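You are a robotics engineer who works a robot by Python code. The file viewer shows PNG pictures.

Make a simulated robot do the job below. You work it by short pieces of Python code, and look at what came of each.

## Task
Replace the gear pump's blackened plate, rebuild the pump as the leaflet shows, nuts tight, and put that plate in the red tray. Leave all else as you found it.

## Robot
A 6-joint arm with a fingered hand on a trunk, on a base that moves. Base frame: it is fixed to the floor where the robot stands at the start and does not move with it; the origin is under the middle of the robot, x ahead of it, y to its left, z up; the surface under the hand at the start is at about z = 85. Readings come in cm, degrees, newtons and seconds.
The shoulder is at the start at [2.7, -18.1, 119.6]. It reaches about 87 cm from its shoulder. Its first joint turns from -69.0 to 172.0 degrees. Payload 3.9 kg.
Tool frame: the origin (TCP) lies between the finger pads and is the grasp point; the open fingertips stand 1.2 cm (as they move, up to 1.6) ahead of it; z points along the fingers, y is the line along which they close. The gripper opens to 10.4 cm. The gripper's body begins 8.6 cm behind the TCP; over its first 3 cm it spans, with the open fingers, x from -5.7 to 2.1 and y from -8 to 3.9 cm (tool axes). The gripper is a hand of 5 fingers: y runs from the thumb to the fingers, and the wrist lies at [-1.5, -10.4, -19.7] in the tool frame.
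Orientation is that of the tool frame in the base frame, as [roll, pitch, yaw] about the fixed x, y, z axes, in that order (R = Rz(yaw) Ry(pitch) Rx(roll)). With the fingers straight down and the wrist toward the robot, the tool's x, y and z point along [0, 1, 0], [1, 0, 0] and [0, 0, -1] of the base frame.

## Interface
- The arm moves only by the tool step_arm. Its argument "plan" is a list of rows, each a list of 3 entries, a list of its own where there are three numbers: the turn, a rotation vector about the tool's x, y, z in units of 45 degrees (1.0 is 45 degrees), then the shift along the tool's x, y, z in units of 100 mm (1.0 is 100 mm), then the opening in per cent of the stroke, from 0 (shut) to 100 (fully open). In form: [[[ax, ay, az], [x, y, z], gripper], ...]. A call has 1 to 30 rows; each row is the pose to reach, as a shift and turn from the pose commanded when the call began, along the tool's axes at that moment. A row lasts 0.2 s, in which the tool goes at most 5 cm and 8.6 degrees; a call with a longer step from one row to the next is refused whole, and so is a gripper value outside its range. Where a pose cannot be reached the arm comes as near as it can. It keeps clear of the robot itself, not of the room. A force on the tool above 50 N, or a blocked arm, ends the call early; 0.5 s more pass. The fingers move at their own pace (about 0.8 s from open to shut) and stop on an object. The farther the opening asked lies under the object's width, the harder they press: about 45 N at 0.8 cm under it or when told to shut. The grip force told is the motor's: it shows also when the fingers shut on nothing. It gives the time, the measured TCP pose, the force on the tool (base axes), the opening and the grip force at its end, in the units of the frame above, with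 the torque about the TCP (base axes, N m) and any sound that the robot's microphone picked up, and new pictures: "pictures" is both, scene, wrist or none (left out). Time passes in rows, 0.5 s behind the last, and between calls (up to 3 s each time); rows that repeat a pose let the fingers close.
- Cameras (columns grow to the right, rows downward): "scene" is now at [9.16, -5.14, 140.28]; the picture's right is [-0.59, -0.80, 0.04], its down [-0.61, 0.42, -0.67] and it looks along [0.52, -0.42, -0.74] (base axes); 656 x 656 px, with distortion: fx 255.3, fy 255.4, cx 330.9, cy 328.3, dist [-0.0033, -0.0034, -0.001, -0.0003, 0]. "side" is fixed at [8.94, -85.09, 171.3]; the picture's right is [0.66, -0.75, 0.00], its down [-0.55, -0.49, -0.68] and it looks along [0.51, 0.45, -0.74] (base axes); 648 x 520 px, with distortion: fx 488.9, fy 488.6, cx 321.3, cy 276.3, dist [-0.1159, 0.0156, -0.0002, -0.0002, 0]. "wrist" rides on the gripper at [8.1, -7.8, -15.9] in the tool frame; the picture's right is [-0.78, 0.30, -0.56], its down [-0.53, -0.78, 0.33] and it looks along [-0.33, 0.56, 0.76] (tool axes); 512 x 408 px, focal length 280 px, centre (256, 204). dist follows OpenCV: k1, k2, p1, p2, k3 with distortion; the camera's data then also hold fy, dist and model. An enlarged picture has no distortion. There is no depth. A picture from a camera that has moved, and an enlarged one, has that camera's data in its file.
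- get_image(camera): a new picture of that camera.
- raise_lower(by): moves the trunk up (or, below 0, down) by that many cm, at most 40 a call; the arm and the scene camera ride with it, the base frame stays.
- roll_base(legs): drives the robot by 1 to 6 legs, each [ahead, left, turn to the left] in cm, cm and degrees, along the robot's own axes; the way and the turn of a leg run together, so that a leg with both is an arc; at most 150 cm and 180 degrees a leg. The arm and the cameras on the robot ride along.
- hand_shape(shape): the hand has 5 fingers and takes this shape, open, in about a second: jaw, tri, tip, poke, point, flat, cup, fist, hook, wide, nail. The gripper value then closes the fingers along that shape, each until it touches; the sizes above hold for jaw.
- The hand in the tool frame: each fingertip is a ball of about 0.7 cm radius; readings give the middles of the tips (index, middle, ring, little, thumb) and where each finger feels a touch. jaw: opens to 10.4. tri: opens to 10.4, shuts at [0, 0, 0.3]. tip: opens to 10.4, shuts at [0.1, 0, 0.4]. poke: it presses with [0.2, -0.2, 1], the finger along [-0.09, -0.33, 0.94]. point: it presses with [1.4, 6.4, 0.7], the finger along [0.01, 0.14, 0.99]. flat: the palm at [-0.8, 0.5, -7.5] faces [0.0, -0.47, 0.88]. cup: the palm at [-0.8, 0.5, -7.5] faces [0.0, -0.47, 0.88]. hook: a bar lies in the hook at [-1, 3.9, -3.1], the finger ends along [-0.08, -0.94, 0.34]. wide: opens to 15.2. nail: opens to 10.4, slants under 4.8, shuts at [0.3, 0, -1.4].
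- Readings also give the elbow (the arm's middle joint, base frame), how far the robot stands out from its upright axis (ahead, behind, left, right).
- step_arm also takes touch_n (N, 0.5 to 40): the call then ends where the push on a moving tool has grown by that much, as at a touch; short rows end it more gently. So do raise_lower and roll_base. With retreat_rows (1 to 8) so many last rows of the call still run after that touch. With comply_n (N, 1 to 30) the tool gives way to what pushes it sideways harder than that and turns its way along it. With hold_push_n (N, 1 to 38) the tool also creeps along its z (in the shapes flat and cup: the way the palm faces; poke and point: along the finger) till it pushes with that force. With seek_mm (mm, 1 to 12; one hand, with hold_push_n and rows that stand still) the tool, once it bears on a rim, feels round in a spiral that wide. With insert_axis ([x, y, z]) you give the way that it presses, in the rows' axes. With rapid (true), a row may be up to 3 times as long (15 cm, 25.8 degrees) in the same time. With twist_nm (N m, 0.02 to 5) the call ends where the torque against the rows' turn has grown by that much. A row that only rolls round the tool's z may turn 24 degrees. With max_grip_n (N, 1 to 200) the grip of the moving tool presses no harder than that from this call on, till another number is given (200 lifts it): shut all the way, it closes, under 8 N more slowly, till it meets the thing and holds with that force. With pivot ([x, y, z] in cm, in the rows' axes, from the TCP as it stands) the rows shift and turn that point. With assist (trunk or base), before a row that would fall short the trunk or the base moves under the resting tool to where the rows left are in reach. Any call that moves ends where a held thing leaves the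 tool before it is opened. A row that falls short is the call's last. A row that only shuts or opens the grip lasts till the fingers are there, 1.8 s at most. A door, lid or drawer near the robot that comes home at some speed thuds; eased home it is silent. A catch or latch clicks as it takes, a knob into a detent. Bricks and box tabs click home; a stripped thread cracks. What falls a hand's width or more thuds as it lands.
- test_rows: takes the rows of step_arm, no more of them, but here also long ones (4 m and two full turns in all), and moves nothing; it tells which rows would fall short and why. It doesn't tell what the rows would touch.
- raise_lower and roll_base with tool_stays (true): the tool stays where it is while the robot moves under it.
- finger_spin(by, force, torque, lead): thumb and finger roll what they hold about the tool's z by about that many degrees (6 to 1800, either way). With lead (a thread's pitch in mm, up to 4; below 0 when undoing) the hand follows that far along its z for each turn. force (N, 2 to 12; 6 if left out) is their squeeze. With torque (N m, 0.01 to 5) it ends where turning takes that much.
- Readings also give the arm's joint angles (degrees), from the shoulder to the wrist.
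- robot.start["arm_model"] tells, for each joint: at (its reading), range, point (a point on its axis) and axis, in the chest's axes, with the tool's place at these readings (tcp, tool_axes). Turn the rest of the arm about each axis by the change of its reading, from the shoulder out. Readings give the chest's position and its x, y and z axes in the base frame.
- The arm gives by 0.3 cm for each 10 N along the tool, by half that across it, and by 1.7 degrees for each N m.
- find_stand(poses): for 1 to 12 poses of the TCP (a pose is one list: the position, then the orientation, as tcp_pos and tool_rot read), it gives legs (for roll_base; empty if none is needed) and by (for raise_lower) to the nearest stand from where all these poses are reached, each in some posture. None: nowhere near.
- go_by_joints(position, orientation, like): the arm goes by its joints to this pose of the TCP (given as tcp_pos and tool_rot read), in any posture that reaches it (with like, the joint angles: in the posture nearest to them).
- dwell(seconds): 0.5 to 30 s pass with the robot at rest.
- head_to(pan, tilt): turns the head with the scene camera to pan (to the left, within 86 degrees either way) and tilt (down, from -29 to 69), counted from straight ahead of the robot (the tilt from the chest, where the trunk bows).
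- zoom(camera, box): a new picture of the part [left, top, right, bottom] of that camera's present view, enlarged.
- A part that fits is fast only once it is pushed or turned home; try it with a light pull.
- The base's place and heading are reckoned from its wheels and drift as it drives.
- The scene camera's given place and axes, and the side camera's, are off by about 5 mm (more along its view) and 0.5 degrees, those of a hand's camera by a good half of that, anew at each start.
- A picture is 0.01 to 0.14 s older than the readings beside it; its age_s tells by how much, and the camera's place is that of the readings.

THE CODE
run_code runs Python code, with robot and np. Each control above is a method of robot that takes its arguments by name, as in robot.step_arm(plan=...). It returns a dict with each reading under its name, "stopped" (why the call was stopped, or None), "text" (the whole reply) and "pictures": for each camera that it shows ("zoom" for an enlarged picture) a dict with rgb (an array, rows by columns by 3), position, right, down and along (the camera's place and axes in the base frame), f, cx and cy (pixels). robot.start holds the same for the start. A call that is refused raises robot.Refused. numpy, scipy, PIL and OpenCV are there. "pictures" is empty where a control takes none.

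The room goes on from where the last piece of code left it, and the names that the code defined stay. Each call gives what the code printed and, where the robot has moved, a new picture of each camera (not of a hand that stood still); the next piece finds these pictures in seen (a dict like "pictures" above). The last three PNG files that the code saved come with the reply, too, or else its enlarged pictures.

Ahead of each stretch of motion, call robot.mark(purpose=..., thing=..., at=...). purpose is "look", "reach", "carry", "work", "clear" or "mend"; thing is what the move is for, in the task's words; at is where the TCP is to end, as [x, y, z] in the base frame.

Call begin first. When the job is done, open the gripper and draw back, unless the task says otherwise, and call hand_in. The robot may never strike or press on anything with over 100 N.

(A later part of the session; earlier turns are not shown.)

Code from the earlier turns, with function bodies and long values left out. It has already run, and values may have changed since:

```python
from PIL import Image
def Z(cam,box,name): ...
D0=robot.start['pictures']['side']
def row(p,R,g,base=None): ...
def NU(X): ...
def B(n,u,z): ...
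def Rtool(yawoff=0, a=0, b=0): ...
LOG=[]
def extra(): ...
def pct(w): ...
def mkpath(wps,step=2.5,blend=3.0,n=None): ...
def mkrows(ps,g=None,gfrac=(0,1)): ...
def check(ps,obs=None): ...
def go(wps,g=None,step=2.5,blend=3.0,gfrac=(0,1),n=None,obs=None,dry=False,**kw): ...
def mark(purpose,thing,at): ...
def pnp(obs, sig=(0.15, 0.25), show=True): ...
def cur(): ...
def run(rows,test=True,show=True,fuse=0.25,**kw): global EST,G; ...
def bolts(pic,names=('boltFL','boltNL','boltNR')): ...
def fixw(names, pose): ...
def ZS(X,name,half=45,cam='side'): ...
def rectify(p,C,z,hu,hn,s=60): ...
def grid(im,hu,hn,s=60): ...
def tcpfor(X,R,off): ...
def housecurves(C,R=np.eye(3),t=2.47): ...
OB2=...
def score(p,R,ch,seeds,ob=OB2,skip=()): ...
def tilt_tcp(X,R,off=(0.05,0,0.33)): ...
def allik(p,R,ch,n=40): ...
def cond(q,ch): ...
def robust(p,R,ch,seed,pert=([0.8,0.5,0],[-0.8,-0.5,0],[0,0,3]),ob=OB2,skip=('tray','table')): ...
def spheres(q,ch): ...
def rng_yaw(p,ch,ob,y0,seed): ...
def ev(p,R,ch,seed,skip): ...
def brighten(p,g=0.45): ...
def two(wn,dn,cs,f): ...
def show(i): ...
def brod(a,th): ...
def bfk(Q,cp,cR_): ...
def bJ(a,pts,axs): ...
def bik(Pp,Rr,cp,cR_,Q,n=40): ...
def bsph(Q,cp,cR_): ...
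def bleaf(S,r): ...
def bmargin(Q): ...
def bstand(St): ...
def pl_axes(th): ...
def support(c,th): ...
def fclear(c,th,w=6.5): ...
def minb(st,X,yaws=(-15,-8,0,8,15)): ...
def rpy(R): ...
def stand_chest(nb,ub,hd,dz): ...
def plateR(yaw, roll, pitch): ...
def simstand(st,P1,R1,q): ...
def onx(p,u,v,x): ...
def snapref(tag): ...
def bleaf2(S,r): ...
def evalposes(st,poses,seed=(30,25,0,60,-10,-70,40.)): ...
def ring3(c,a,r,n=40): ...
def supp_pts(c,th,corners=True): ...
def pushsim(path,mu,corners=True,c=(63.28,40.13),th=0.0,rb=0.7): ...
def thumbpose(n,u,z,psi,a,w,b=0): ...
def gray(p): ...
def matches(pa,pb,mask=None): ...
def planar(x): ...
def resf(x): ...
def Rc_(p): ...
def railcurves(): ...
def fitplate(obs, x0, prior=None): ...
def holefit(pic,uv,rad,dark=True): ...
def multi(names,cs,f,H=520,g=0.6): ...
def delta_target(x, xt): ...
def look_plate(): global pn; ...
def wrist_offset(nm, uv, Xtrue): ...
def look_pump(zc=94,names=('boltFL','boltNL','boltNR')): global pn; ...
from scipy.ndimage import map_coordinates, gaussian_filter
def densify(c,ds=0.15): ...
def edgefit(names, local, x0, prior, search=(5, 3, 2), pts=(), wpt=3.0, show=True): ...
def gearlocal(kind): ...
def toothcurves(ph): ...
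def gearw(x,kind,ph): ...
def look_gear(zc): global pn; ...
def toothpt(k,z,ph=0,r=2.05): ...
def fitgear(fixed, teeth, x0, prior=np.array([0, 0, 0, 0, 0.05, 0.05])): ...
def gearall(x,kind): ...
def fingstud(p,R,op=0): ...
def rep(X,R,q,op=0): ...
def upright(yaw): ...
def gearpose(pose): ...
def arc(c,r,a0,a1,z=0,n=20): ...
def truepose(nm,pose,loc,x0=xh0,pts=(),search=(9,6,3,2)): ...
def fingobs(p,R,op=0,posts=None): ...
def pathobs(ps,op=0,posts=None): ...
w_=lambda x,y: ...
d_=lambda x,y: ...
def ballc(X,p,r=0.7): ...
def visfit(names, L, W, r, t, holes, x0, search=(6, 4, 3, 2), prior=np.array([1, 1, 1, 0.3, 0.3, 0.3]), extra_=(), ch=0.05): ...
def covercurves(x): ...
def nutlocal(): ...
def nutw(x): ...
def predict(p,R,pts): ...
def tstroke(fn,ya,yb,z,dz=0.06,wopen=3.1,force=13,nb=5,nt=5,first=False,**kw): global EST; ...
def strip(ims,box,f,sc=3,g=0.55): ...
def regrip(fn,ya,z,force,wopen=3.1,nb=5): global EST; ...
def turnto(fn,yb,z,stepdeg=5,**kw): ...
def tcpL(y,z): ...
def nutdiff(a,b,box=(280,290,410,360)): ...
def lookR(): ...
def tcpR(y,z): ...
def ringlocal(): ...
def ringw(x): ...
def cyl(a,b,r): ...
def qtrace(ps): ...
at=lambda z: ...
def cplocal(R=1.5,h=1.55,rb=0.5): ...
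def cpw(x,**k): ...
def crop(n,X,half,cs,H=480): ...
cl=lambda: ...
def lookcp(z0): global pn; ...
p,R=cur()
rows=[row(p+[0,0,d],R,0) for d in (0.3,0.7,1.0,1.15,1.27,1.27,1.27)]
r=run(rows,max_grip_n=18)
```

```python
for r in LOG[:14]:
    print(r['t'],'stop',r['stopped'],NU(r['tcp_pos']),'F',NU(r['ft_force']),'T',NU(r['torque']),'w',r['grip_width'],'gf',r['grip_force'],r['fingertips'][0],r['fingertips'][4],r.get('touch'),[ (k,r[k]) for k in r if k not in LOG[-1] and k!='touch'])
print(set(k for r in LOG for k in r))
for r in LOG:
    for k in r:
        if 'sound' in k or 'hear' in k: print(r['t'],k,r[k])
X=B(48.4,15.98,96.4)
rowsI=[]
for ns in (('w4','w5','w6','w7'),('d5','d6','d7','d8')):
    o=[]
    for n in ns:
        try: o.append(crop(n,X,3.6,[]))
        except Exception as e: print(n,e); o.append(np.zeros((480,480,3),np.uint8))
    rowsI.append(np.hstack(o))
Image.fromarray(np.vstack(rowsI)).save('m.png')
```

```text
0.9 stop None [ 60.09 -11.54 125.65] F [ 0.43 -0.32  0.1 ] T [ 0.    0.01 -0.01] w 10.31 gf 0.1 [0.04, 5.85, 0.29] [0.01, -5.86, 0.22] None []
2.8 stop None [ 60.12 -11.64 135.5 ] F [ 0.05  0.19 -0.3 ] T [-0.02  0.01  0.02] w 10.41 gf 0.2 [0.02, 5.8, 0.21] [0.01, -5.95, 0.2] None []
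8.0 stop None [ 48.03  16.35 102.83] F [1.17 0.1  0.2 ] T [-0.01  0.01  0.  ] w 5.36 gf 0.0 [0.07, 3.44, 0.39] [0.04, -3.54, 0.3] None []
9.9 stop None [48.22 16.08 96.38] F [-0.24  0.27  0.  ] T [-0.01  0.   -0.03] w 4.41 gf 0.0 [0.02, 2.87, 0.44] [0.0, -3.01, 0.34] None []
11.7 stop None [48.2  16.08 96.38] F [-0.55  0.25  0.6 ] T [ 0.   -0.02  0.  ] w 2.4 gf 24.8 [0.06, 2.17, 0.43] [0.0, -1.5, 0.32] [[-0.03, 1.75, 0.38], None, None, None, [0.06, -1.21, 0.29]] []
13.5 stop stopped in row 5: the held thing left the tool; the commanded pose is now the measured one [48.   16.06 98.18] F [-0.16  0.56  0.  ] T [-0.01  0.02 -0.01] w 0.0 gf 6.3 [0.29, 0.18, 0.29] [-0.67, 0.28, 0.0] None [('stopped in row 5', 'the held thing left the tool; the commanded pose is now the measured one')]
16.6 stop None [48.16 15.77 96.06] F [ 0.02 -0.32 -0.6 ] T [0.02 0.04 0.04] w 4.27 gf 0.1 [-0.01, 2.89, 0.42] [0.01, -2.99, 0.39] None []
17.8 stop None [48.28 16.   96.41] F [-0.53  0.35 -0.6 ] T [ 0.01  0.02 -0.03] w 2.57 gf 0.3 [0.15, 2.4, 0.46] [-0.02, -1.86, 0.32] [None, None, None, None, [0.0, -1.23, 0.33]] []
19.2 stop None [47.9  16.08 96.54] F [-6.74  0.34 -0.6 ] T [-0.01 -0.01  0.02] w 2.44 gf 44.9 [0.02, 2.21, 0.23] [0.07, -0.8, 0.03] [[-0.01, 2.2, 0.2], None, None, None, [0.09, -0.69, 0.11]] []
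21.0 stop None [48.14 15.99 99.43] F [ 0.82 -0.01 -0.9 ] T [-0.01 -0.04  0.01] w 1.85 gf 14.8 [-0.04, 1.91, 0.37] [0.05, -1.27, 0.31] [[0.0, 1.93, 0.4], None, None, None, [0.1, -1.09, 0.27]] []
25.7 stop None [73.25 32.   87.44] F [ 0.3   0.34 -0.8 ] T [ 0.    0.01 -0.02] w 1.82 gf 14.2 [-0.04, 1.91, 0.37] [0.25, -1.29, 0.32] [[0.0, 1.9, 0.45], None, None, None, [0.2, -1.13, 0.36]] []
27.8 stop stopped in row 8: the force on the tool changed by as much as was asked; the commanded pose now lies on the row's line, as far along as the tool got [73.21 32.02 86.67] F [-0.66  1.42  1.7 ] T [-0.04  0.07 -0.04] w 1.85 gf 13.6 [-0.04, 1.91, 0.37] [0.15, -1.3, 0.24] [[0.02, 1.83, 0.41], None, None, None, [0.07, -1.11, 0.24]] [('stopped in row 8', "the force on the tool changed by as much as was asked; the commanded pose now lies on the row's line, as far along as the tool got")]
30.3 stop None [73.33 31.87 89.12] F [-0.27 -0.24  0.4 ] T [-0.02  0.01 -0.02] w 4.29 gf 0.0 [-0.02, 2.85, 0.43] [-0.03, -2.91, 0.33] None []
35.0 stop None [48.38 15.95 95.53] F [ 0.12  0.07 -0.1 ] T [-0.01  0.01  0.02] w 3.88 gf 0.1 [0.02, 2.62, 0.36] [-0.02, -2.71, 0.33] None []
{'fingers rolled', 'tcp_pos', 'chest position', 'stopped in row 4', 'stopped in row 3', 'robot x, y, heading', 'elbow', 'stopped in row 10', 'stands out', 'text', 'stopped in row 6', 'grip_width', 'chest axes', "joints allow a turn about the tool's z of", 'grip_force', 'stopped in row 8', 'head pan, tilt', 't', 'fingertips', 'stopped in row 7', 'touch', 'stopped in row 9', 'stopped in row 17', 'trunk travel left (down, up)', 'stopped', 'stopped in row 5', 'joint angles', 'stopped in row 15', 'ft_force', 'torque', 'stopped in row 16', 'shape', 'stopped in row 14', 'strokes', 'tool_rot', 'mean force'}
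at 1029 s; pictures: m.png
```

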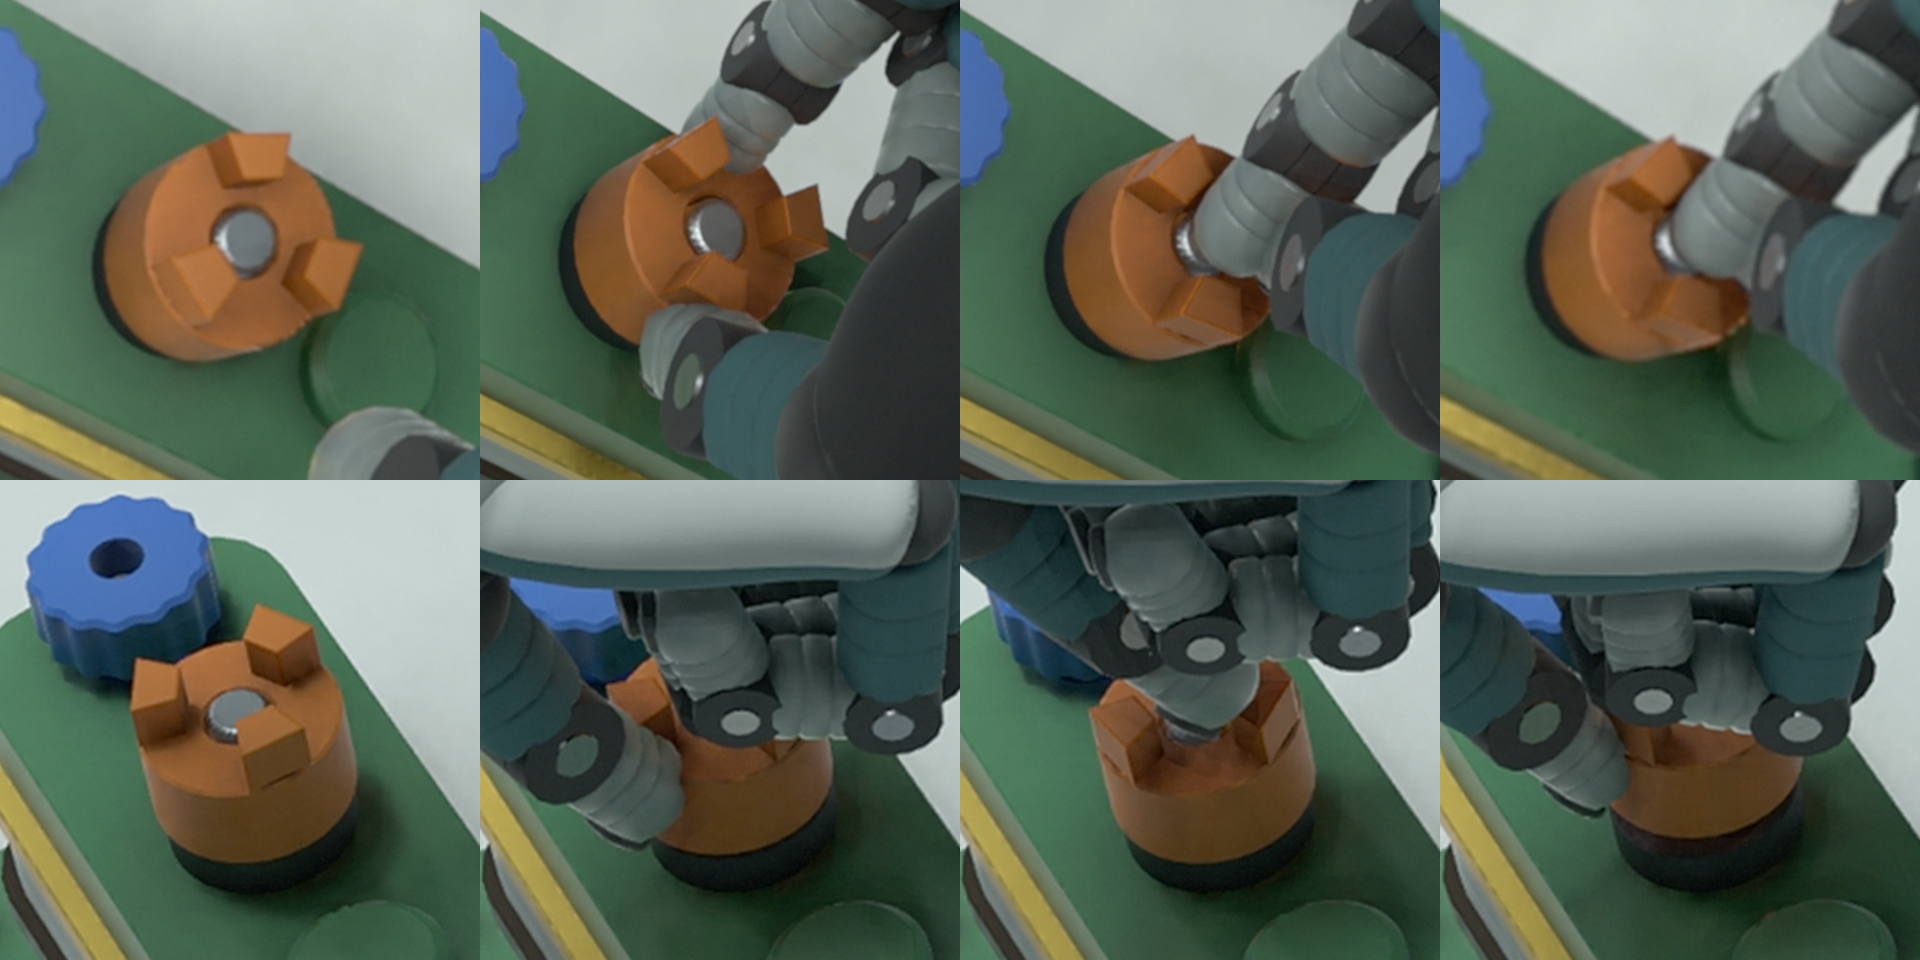

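```python
p,R=cur()
mark('work','orange coupling',B(48.5,16.15,95.9))
rows=[row(p+B(-0.04,0.02,-d),R,0) for d in (0.12,0.3,0.55,0.85,1.15,1.4,1.6)]
r=run(rows,touch_n=23,max_grip_n=45); extra()
CMD=(p+B(-0.04,0.02,-1.6),R); print(r['stopped'], [l for l in r['text'].split('\n') if 'sound' in l])
x=lookcp(96.45)
```

```text
t 1030.5 stop: None | F(NUz) [-11.46   0.87  17.2 ] T [-0.01  0.04  0.02] w 2.35 gf 45.0 q [5.1, 12.0, 0.0, 125.3, 7.1, -92.5, 10.6]
   meas avg [48.18 16.26 95.62] [9.95 0.11 0.37] EST [48.18 16.26 95.62] [9.95 0.11 0.37]
shape: tip | fingertips: [[0.04, 2.06, 0.26], [-0.81, -0.32, -5.94], [-2.42, -0.38, -6.57], [-3.6, -0.61, -7.0], [0.18, -1.21, 0.15]] | touch: [[0.07, 1.93, 0.21], -, -, -, [0.2, -1.08, 0.15]] | joints allow a turn about the tool's z of: [50.0, -100.0]
None []
pnp [48.2  16.21 95.64] [9.99 0.1  0.39] by cam [48.14 16.21 95.59] read [48.18 16.26 95.62] res [-0.   -0.01  0.    0.  ]
edgefit [48.57 15.97 96.47  0.02 -2.8   2.38] inliers 135 of 176
coupling top in tool [ 0.17  0.41 -0.83]
at 1031 s; pictures: scene, wrist, side, wb.png, m.png
```

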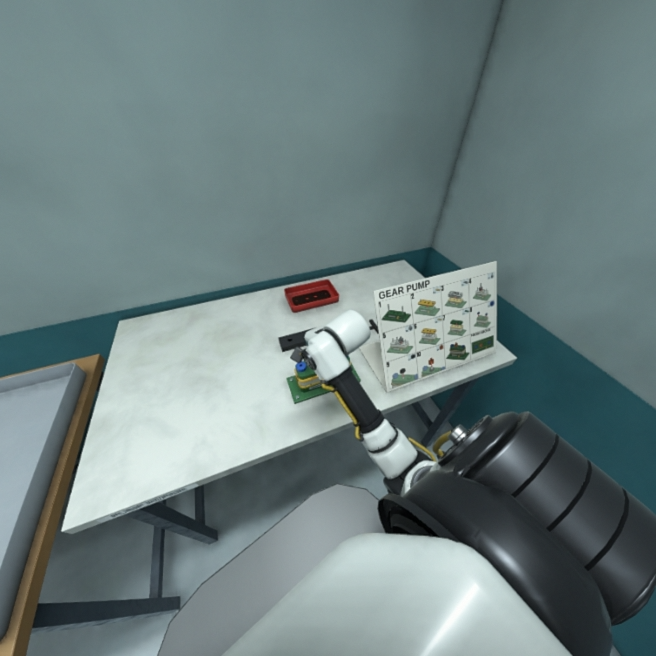

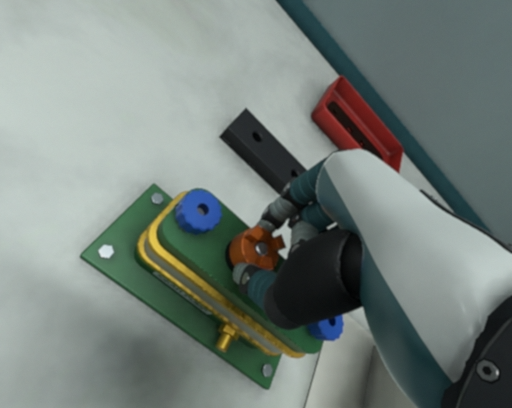

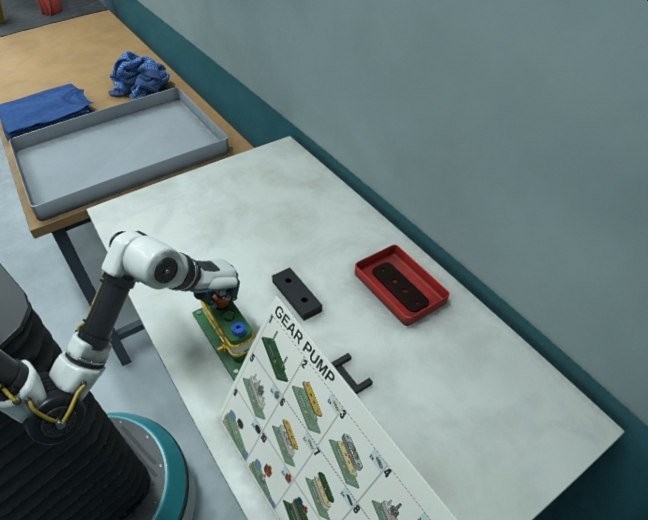

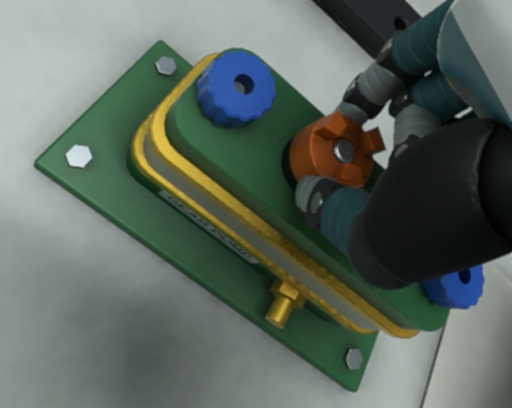

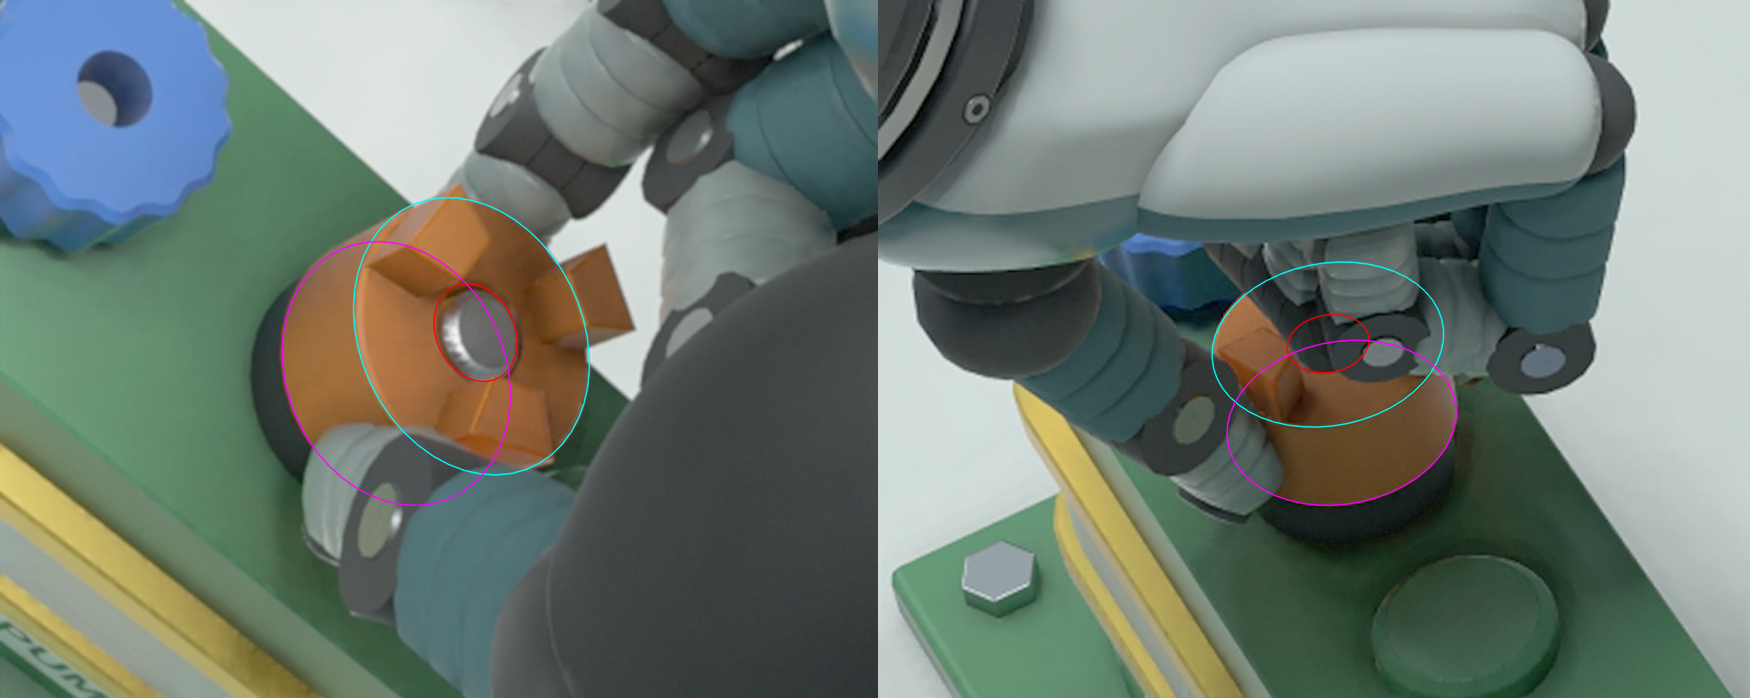

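```python
EST=CMD; p,R=cur(); print(NU(p))
top=p+[0,0,6.2]
mark('clear','orange coupling',top)
rows=[row(p+[0,0,d],R,0) for d in (0.25,0.6,0.9)]+[row(p+[0,0,0.95],R,pct(3.2)),row(p+[0,0,1.0],R,pct(4.6))]+[row(p+[0,0,d],R,pct(w)) for d,w in ((1.4,4.8),(2.5,5.0),(4.0,5.2),(5.4,5.6),(6.2,6.0))]
r=run(rows,max_grip_n=10); extra()
Z('wrist',[150,200,300,320],'wc'); Z('wrist',[60,170,350,401],'wb'); ZS(B(48.4,16,96.5),'dc',half=28,cam='side')
pn=pnp(bolts('wb',('boltFL','boltNL'))); fixw(['wc','wb'],pn[:2])
x=edgefit(['wc','dc'],cl(),[48.42,15.98,96.46,0,0,0],np.array([1,1,1,5,0.2,0.2]),search=(8,5,3))
multi(['wc','dc'],cpw(x,h=1.5,rb=0.53),'m.png',700)
```

```text
[48.51 16.16 94.59]
t 1033.5 stop: None | F(NUz) [0.22 0.05 0.3 ] T [ 0.   -0.03 -0.01] w 6.02 gf 0.1 q [11.9, 13.1, 0.0, 129.6, 9.1, -103.9, 11.7]
   meas avg [ 48.47  16.19 100.78] [ 9.93  0.08 -0.29] EST [ 48.5   16.17 100.79] [ 9.95 -0.06 -0.18]
shape: tip | fingertips: [[-0.04, 3.74, 0.41], [-0.88, -0.37, -4.7], [-2.56, -0.61, -5.48], [-3.58, -0.77, -6.18], [-0.02, -3.81, 0.29]] | joints allow a turn about the tool's z of: [50.0, -90.0]
pnp [ 48.5   16.14 100.78] [ 9.98  0.03 -0.25] by cam [ 48.48  16.17 100.75] read [ 48.5   16.17 100.79] res [-0.   -0.01  0.    0.01]
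edgefit [48.42 15.98 96.46  0.05 -0.06  0.03] inliers 187 of 229
at 1034 s; pictures: scene, wrist, side, wb.png, m.png
```

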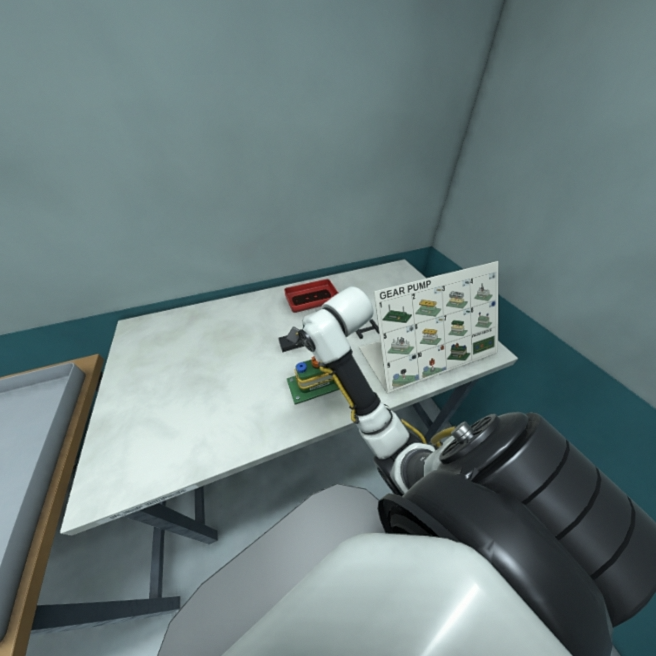

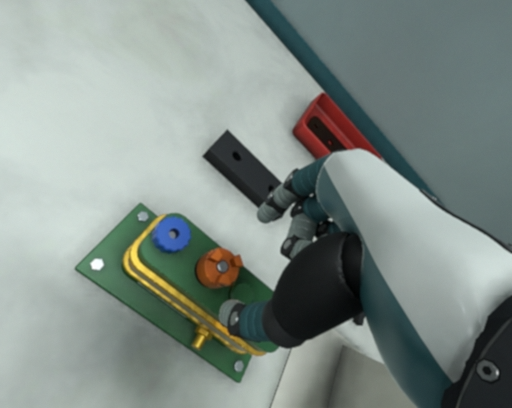

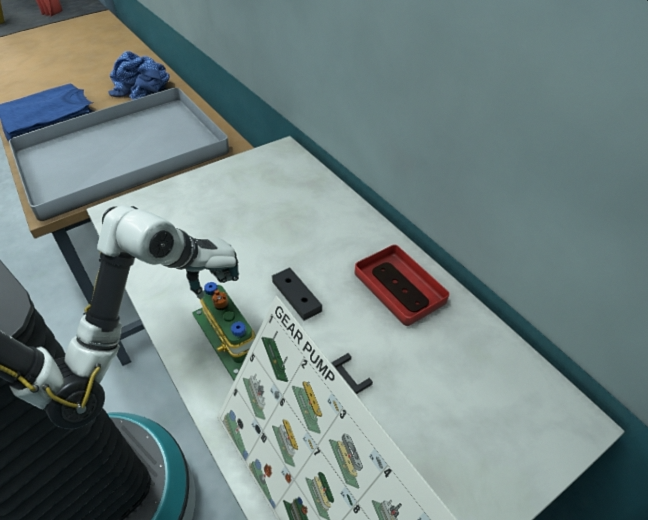

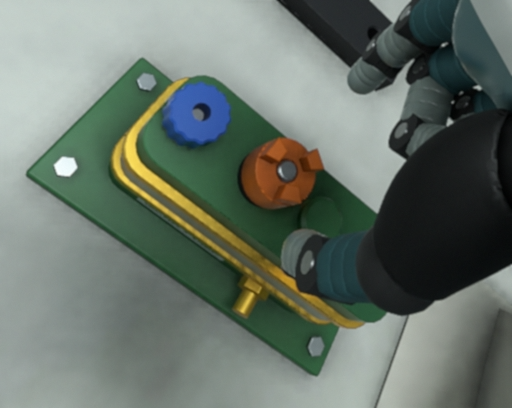

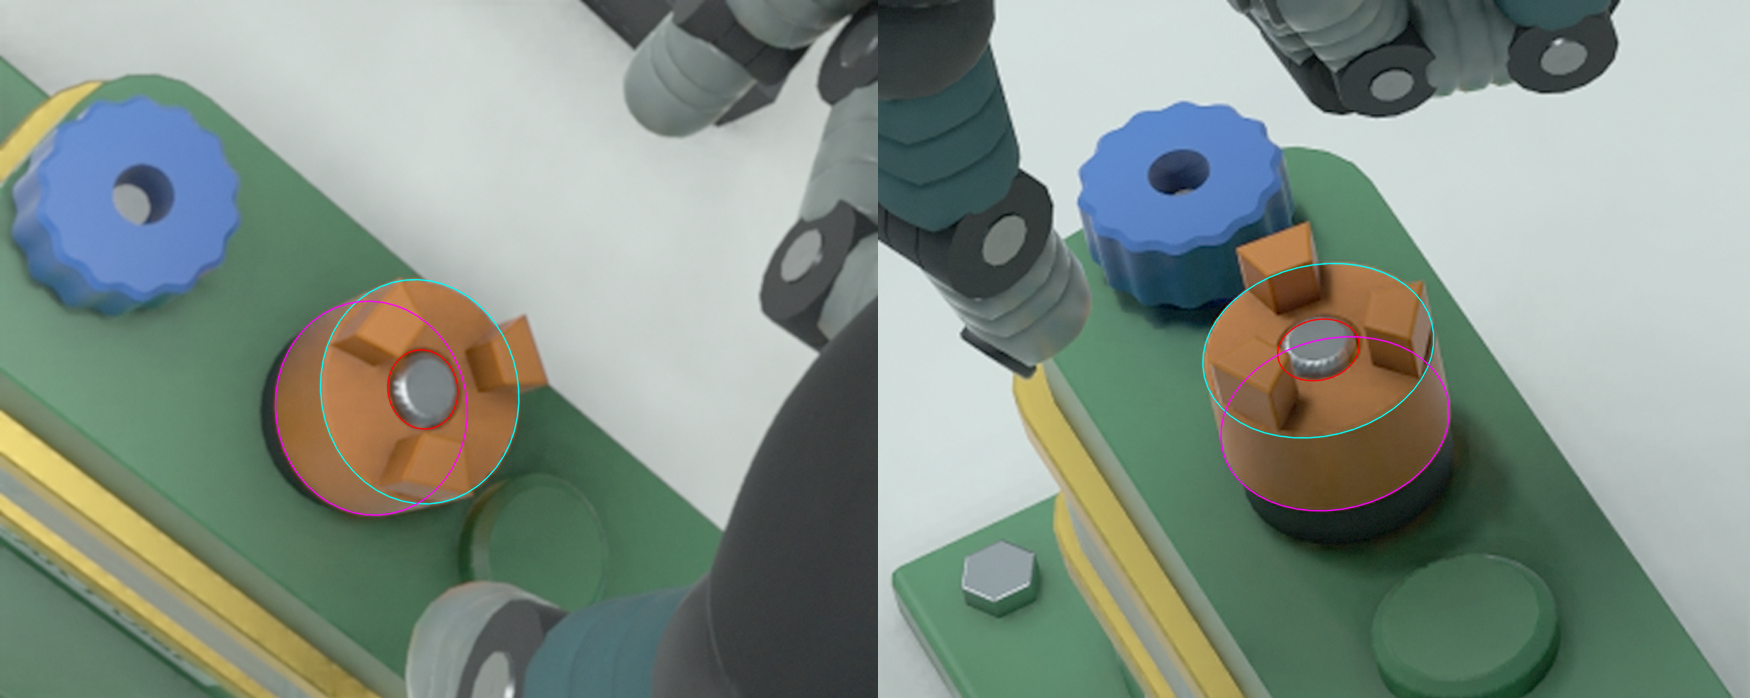

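```python
p,R=cur()
end=B(55,0,115); wps=[(p+B(1.0,-1.0,4),R),(end,Rtool(14))]
ps=go(wps,g=100,step=3,blend=3,obs=OB2,dry=True); print(qtrace(ps))
```

```text
check: margin 0.3 max dq 5.9 {'leaf': (11.7, 'palm'), 'stud': (11.5, 'palm'), 'gear': (14.7, 'palm'), 'table': (13.5, 'elbow'), 'tray': (31.6, 'palm'), 'col': (0.6, 'upper')} q end [  47.  -20.    0.  104.  -22. -112.   -5.]
would fall short: row 10, 11, 12 (row 10: the arm would meet the robot's body; short by 1.3 cm and 0.0 degrees; no clear posture reaches the last pose from here; it does with the base -7.1 cm ahead and 7.1 to the left; it does with the tool turned by [15.0, 0.0, 0.0] degrees about the base axes; with assist the robot looks for a place from which the rows are in reach)
[[  13.   13.    0.  129.    9. -104.   11.    5.]
 [  15.   12.    0.  129.    8. -106.   11.    5.]
 [  19.   10.    0.  128.    7. -110.   10.    5.]
 [  23.    6.    0.  127.    3. -113.    6.    5.]
 [  28.   -0.    0.  124.   -3. -114.    2.    6.]
 [  32.   -5.    0.  120.   -8. -115.   -1.    6.]
 [  36.  -10.    0.  117.  -13. -115.   -3.    7.]
 [  39.  -13.    0.  113.  -16. -114.   -5.    7.]
 [  42.  -16.    0.  110.  -19. -113.   -5.    8.]
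 [  45.  -18.    0.  107.  -20. -113.   -5.    8.]
 [  46.  -19.    0.  105.  -21. -112.   -5.    8.]
 [  47.  -20.    0.  104.  -22. -112.   -5.    9.]]
at 1034 s; pictures: scene, wrist, side
```

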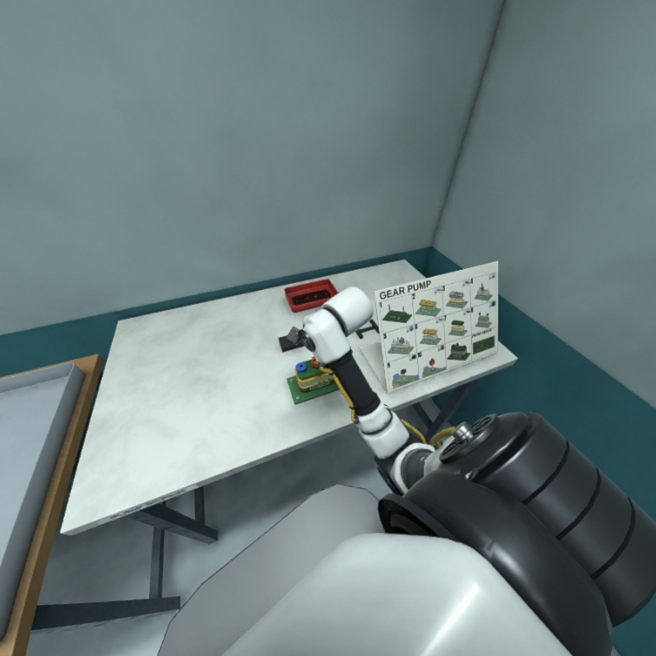

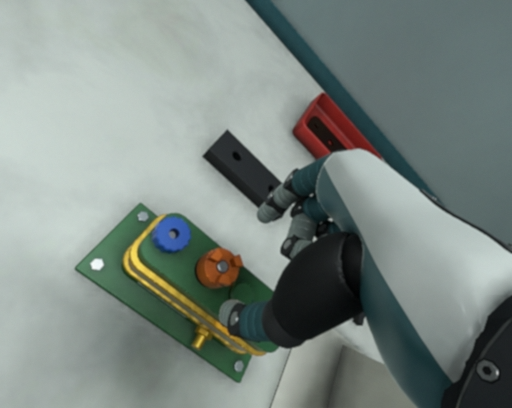

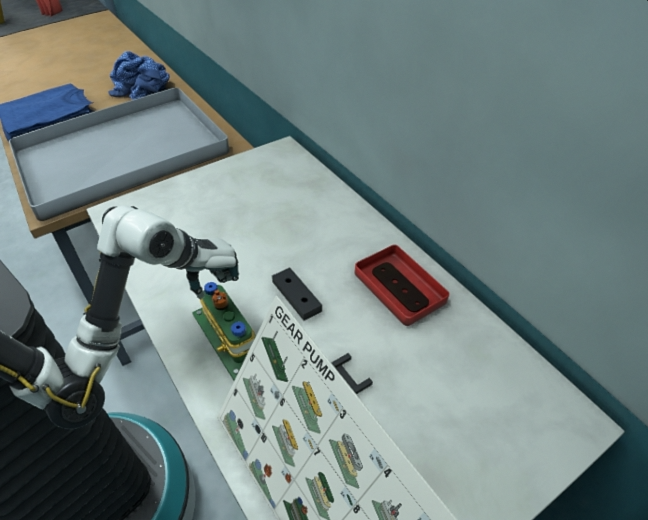

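```python
p,R=cur()
for e,yw in ((B(52,10,118),18),(B(51,12,117),15),(B(53,8,118),22)):
    wps=[(p+B(0.5,-0.5,4),R),(e,Rtool(yw))]
    ps=go(wps,g=100,step=3,blend=3,obs=OB2,dry=True)
```

```text
check: margin -0.5 max dq 5.5 {'leaf': (11.7, 'palm'), 'stud': (11.6, 'palm'), 'gear': (14.8, 'palm'), 'table': (13.4, 'elbow'), 'tray': (31.6, 'palm'), 'col': (2.8, 'upper'), 'ik': (7.706344178684296, '')} q end [  48.    0.    0.  120.    2. -116.   -1.]
would fall short: row 5, 6, 7, 8, 9, 10 (row 5: joint 5 at its end (1 is at the shoulder); short by 2.9 cm and 2.0 degrees; the last pose is in reach with the trunk moved by 5.0 cm; with assist the robot looks for a place from which the rows are in reach)
check: margin -0.5 max dq 5.6 {'leaf': (11.7, 'palm'), 'stud': (11.6, 'palm'), 'gear': (14.8, 'palm'), 'table': (13.4, 'elbow'), 'tray': (31.7, 'palm'), 'col': (2.8, 'upper'), 'ik': (8.15722506197277, '')} q end [  45.    4.    0.  124.    5. -116.    2.]
would fall short: row 4, 5, 6, 7, 8, 9 (row 4: joint 5 at its end (1 is at the shoulder); short by 0.8 cm and 0.0 degrees; another posture of the arm reaches the last pose; with assist the robot looks for a place from which the rows are in reach)
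check: margin -0.5 max dq 5.7 {'leaf': (11.7, 'palm'), 'stud': (11.6, 'palm'), 'gear': (14.8, 'palm'), 'table': (13.3, 'elbow'), 'tray': (31.7, 'palm'), 'col': (2.6, 'upper'), 'ik': (6.456724403190388, '')} q end [  49.   -2.    0.  117.    2. -116.   -4.]
would fall short: row 5, 6, 7, 8, 9, 10 (row 5: joint 5 at its end (1 is at the shoulder); short by 3.1 cm and 2.0 degrees; no clear posture reaches the last pose from here; it does with the base 7.1 cm ahead and 7.1 to the left; it does with the tool turned by [15.0, 2.0, 0.0] degrees about the base axes; with assist the robot looks for a place from which the rows are in reach)
at 1034 s; pictures: scene, wrist, side
```

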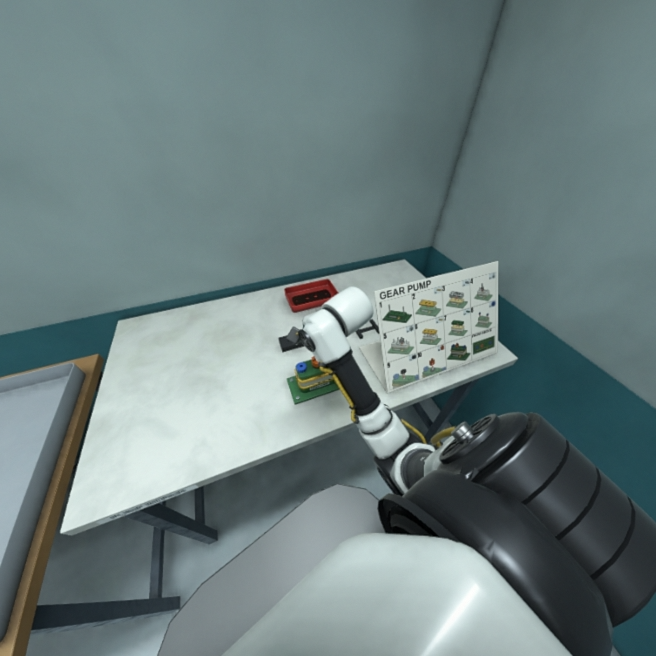

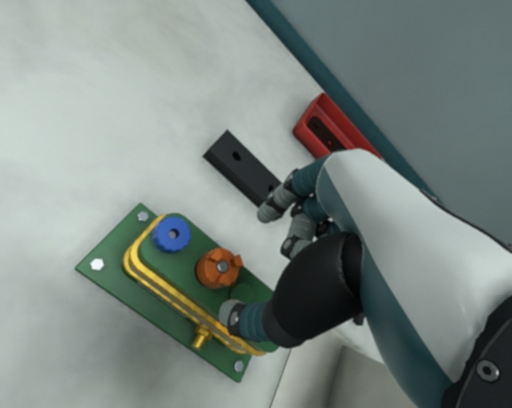

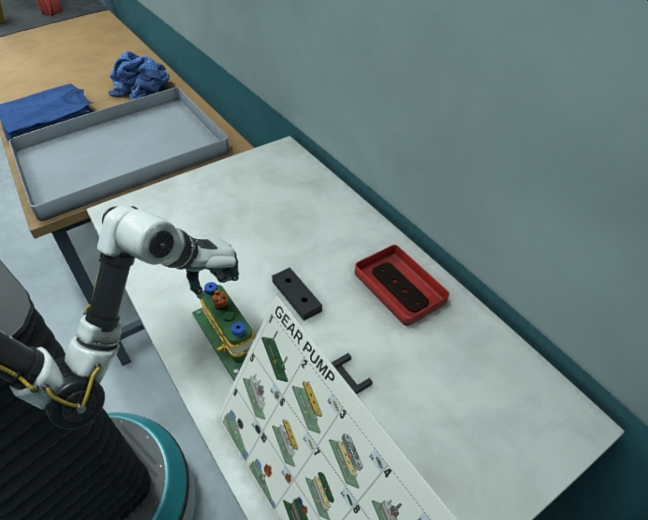

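```python
p,R=cur()
end=B(57,11,119)
wps=[(p+B(1.2,-0.6,4),Rtool(11,0,3)),(end,Rtool(14,0,16))]
ps=mkpath(wps,3,3); check(ps,OB2); rows=mkrows(ps,100,(0,0.6))
tx=robot.test_rows(plan=rows)['text'].split('\n')[0]; print(tx)
if 'every row' in tx:
    mark('clear','gear pump',end); r=run(rows,max_grip_n=200); extra()
    ZS(B(48.4,18,91),'df',half=60,cam='side')
    ZS(B(48.4,18,91),'sf',half=45,cam='scene')
    ZS(B(87.5,27,86),'dt',half=60,cam='side')
```

```text
check: margin 5.0 max dq 4.2 {'leaf': (11.7, 'palm'), 'stud': (11.6, 'palm'), 'gear': (14.8, 'palm'), 'table': (13.4, 'elbow'), 'tray': (31.6, 'palm'), 'col': (2.8, 'upper')} q end [  41.    4.    0.  121.    4. -109.    3.]
every row is in reach
t 1036.8 stop: None | F(NUz) [-0.01 -0.41 -0.7 ] T [-0.02  0.01  0.  ] w 9.38 gf 0.0 q [41.8, 3.9, 0.0, 122.3, 3.3, -110.6, 2.3]
   meas avg [ 56.87  10.87 118.94] [14.02  0.07 15.8 ] EST [ 56.97  10.97 118.99] [14.01  0.02 15.95]
shape: tip | fingertips: [[-0.04, 5.83, 0.18], [-0.88, -0.37, -4.7], [-2.56, -0.61, -5.48], [-3.58, -0.77, -6.18], [-0.07, -6.02, 0.24]] | joints allow a turn about the tool's z of: [80.0, -70.0]
at 1038 s; pictures: scene, wrist, side, df.png, sf.png, dt.png
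```

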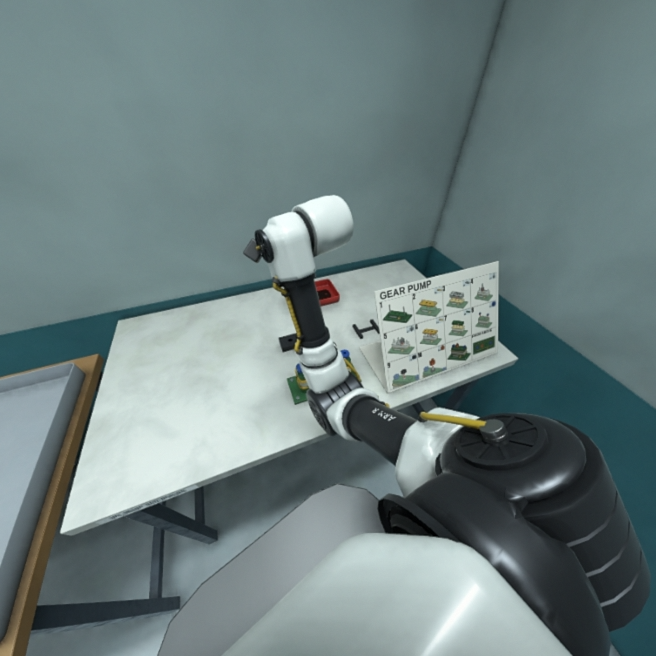

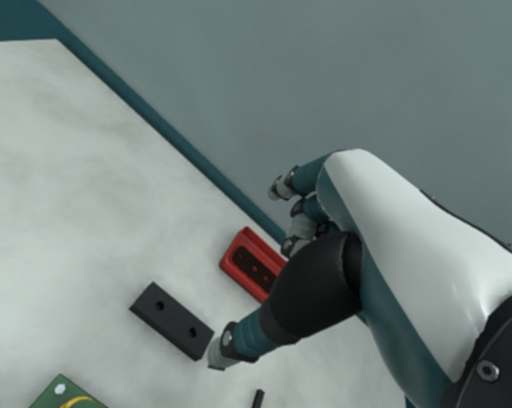

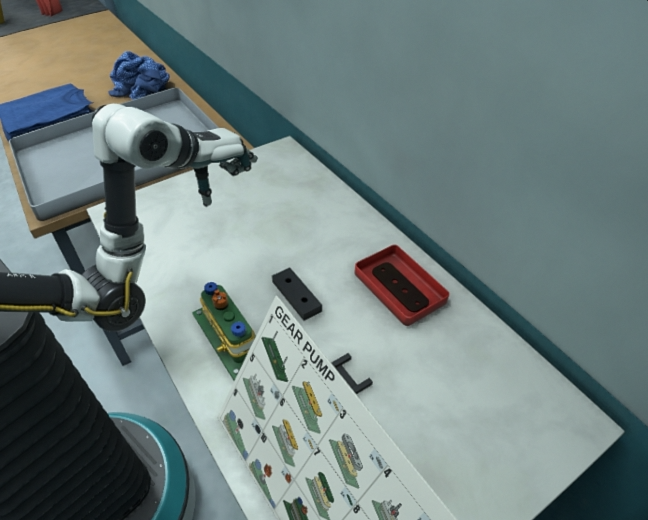

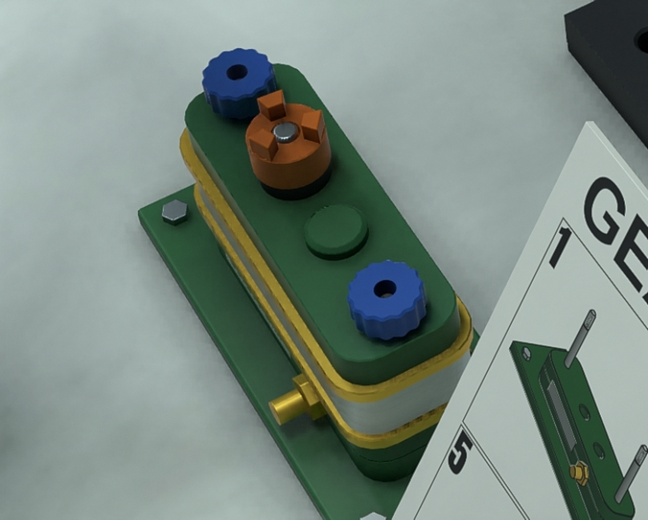

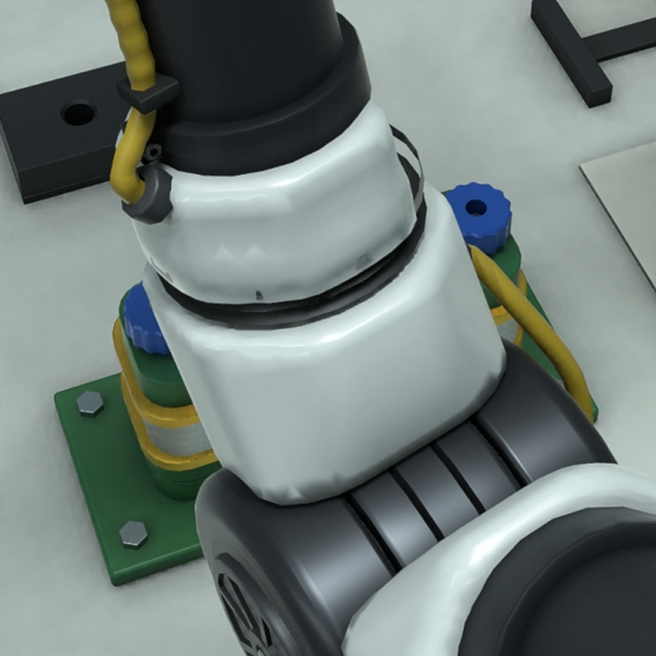

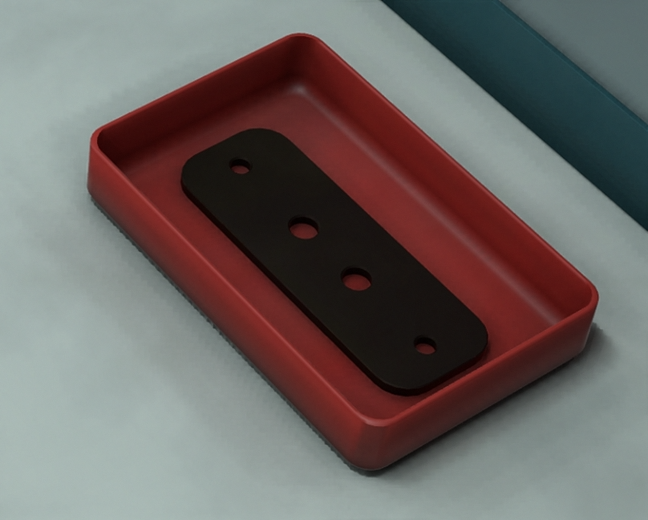

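```python
a=D0['rgb'].astype(float); b=robot.get_image(camera='side')['pictures']['side']['rgb'].astype(float)
d=np.clip(np.abs(gaussian_filter(a,(1,1,0))-gaussian_filter(b,(1,1,0))).max(2)*4,0,255)
Image.fromarray(np.hstack([a,b,np.dstack([d]*3)]).astype(np.uint8)).save('m1.png')
X=B(48.4,18,92)
Image.fromarray(np.hstack([crop(n,X,9,[],800) for n in ('d4','df')])).save('m2.png')
```

```text
at 1040 s; pictures: m1.png, m2.png
```

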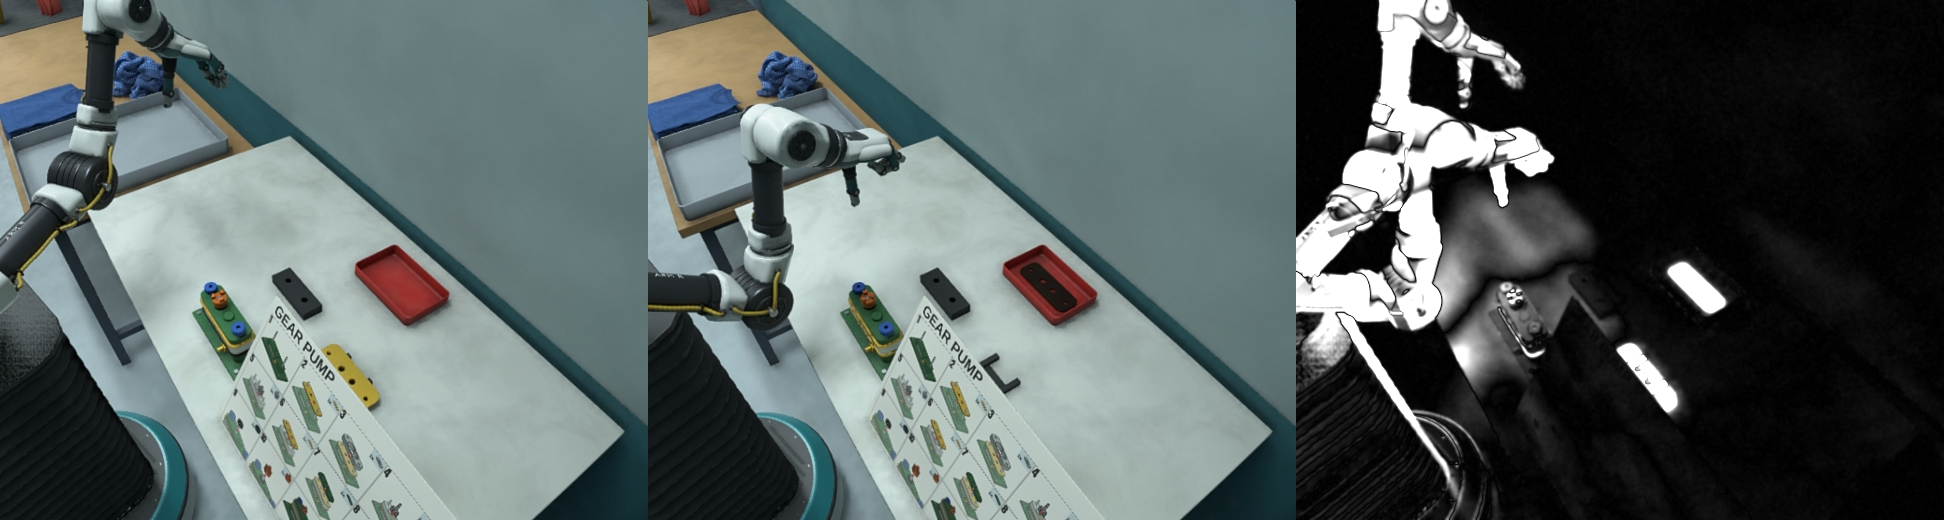

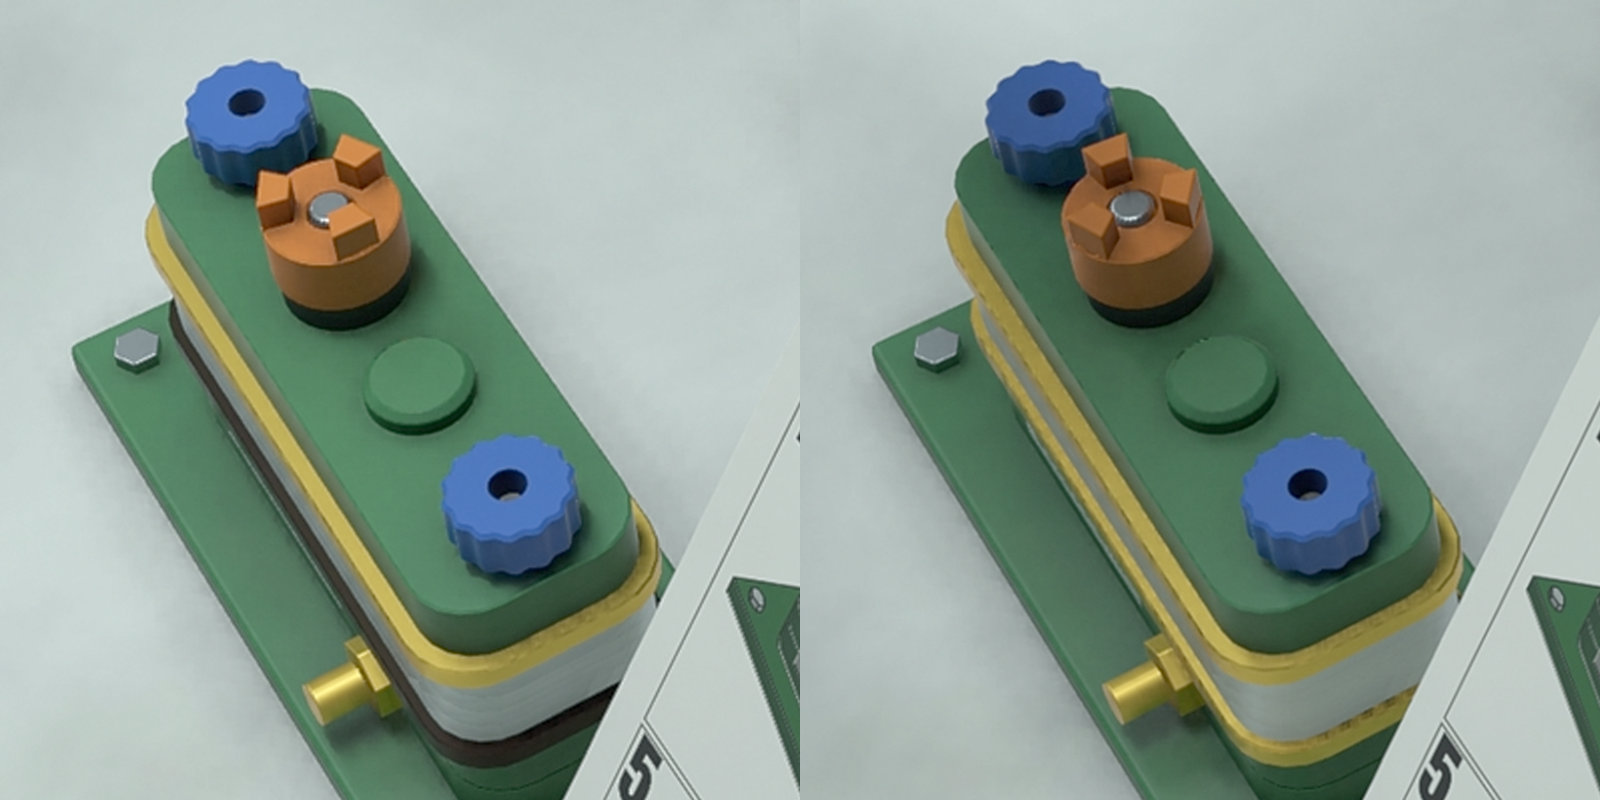

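Request:
hand_in()

```text
Handed in.
```

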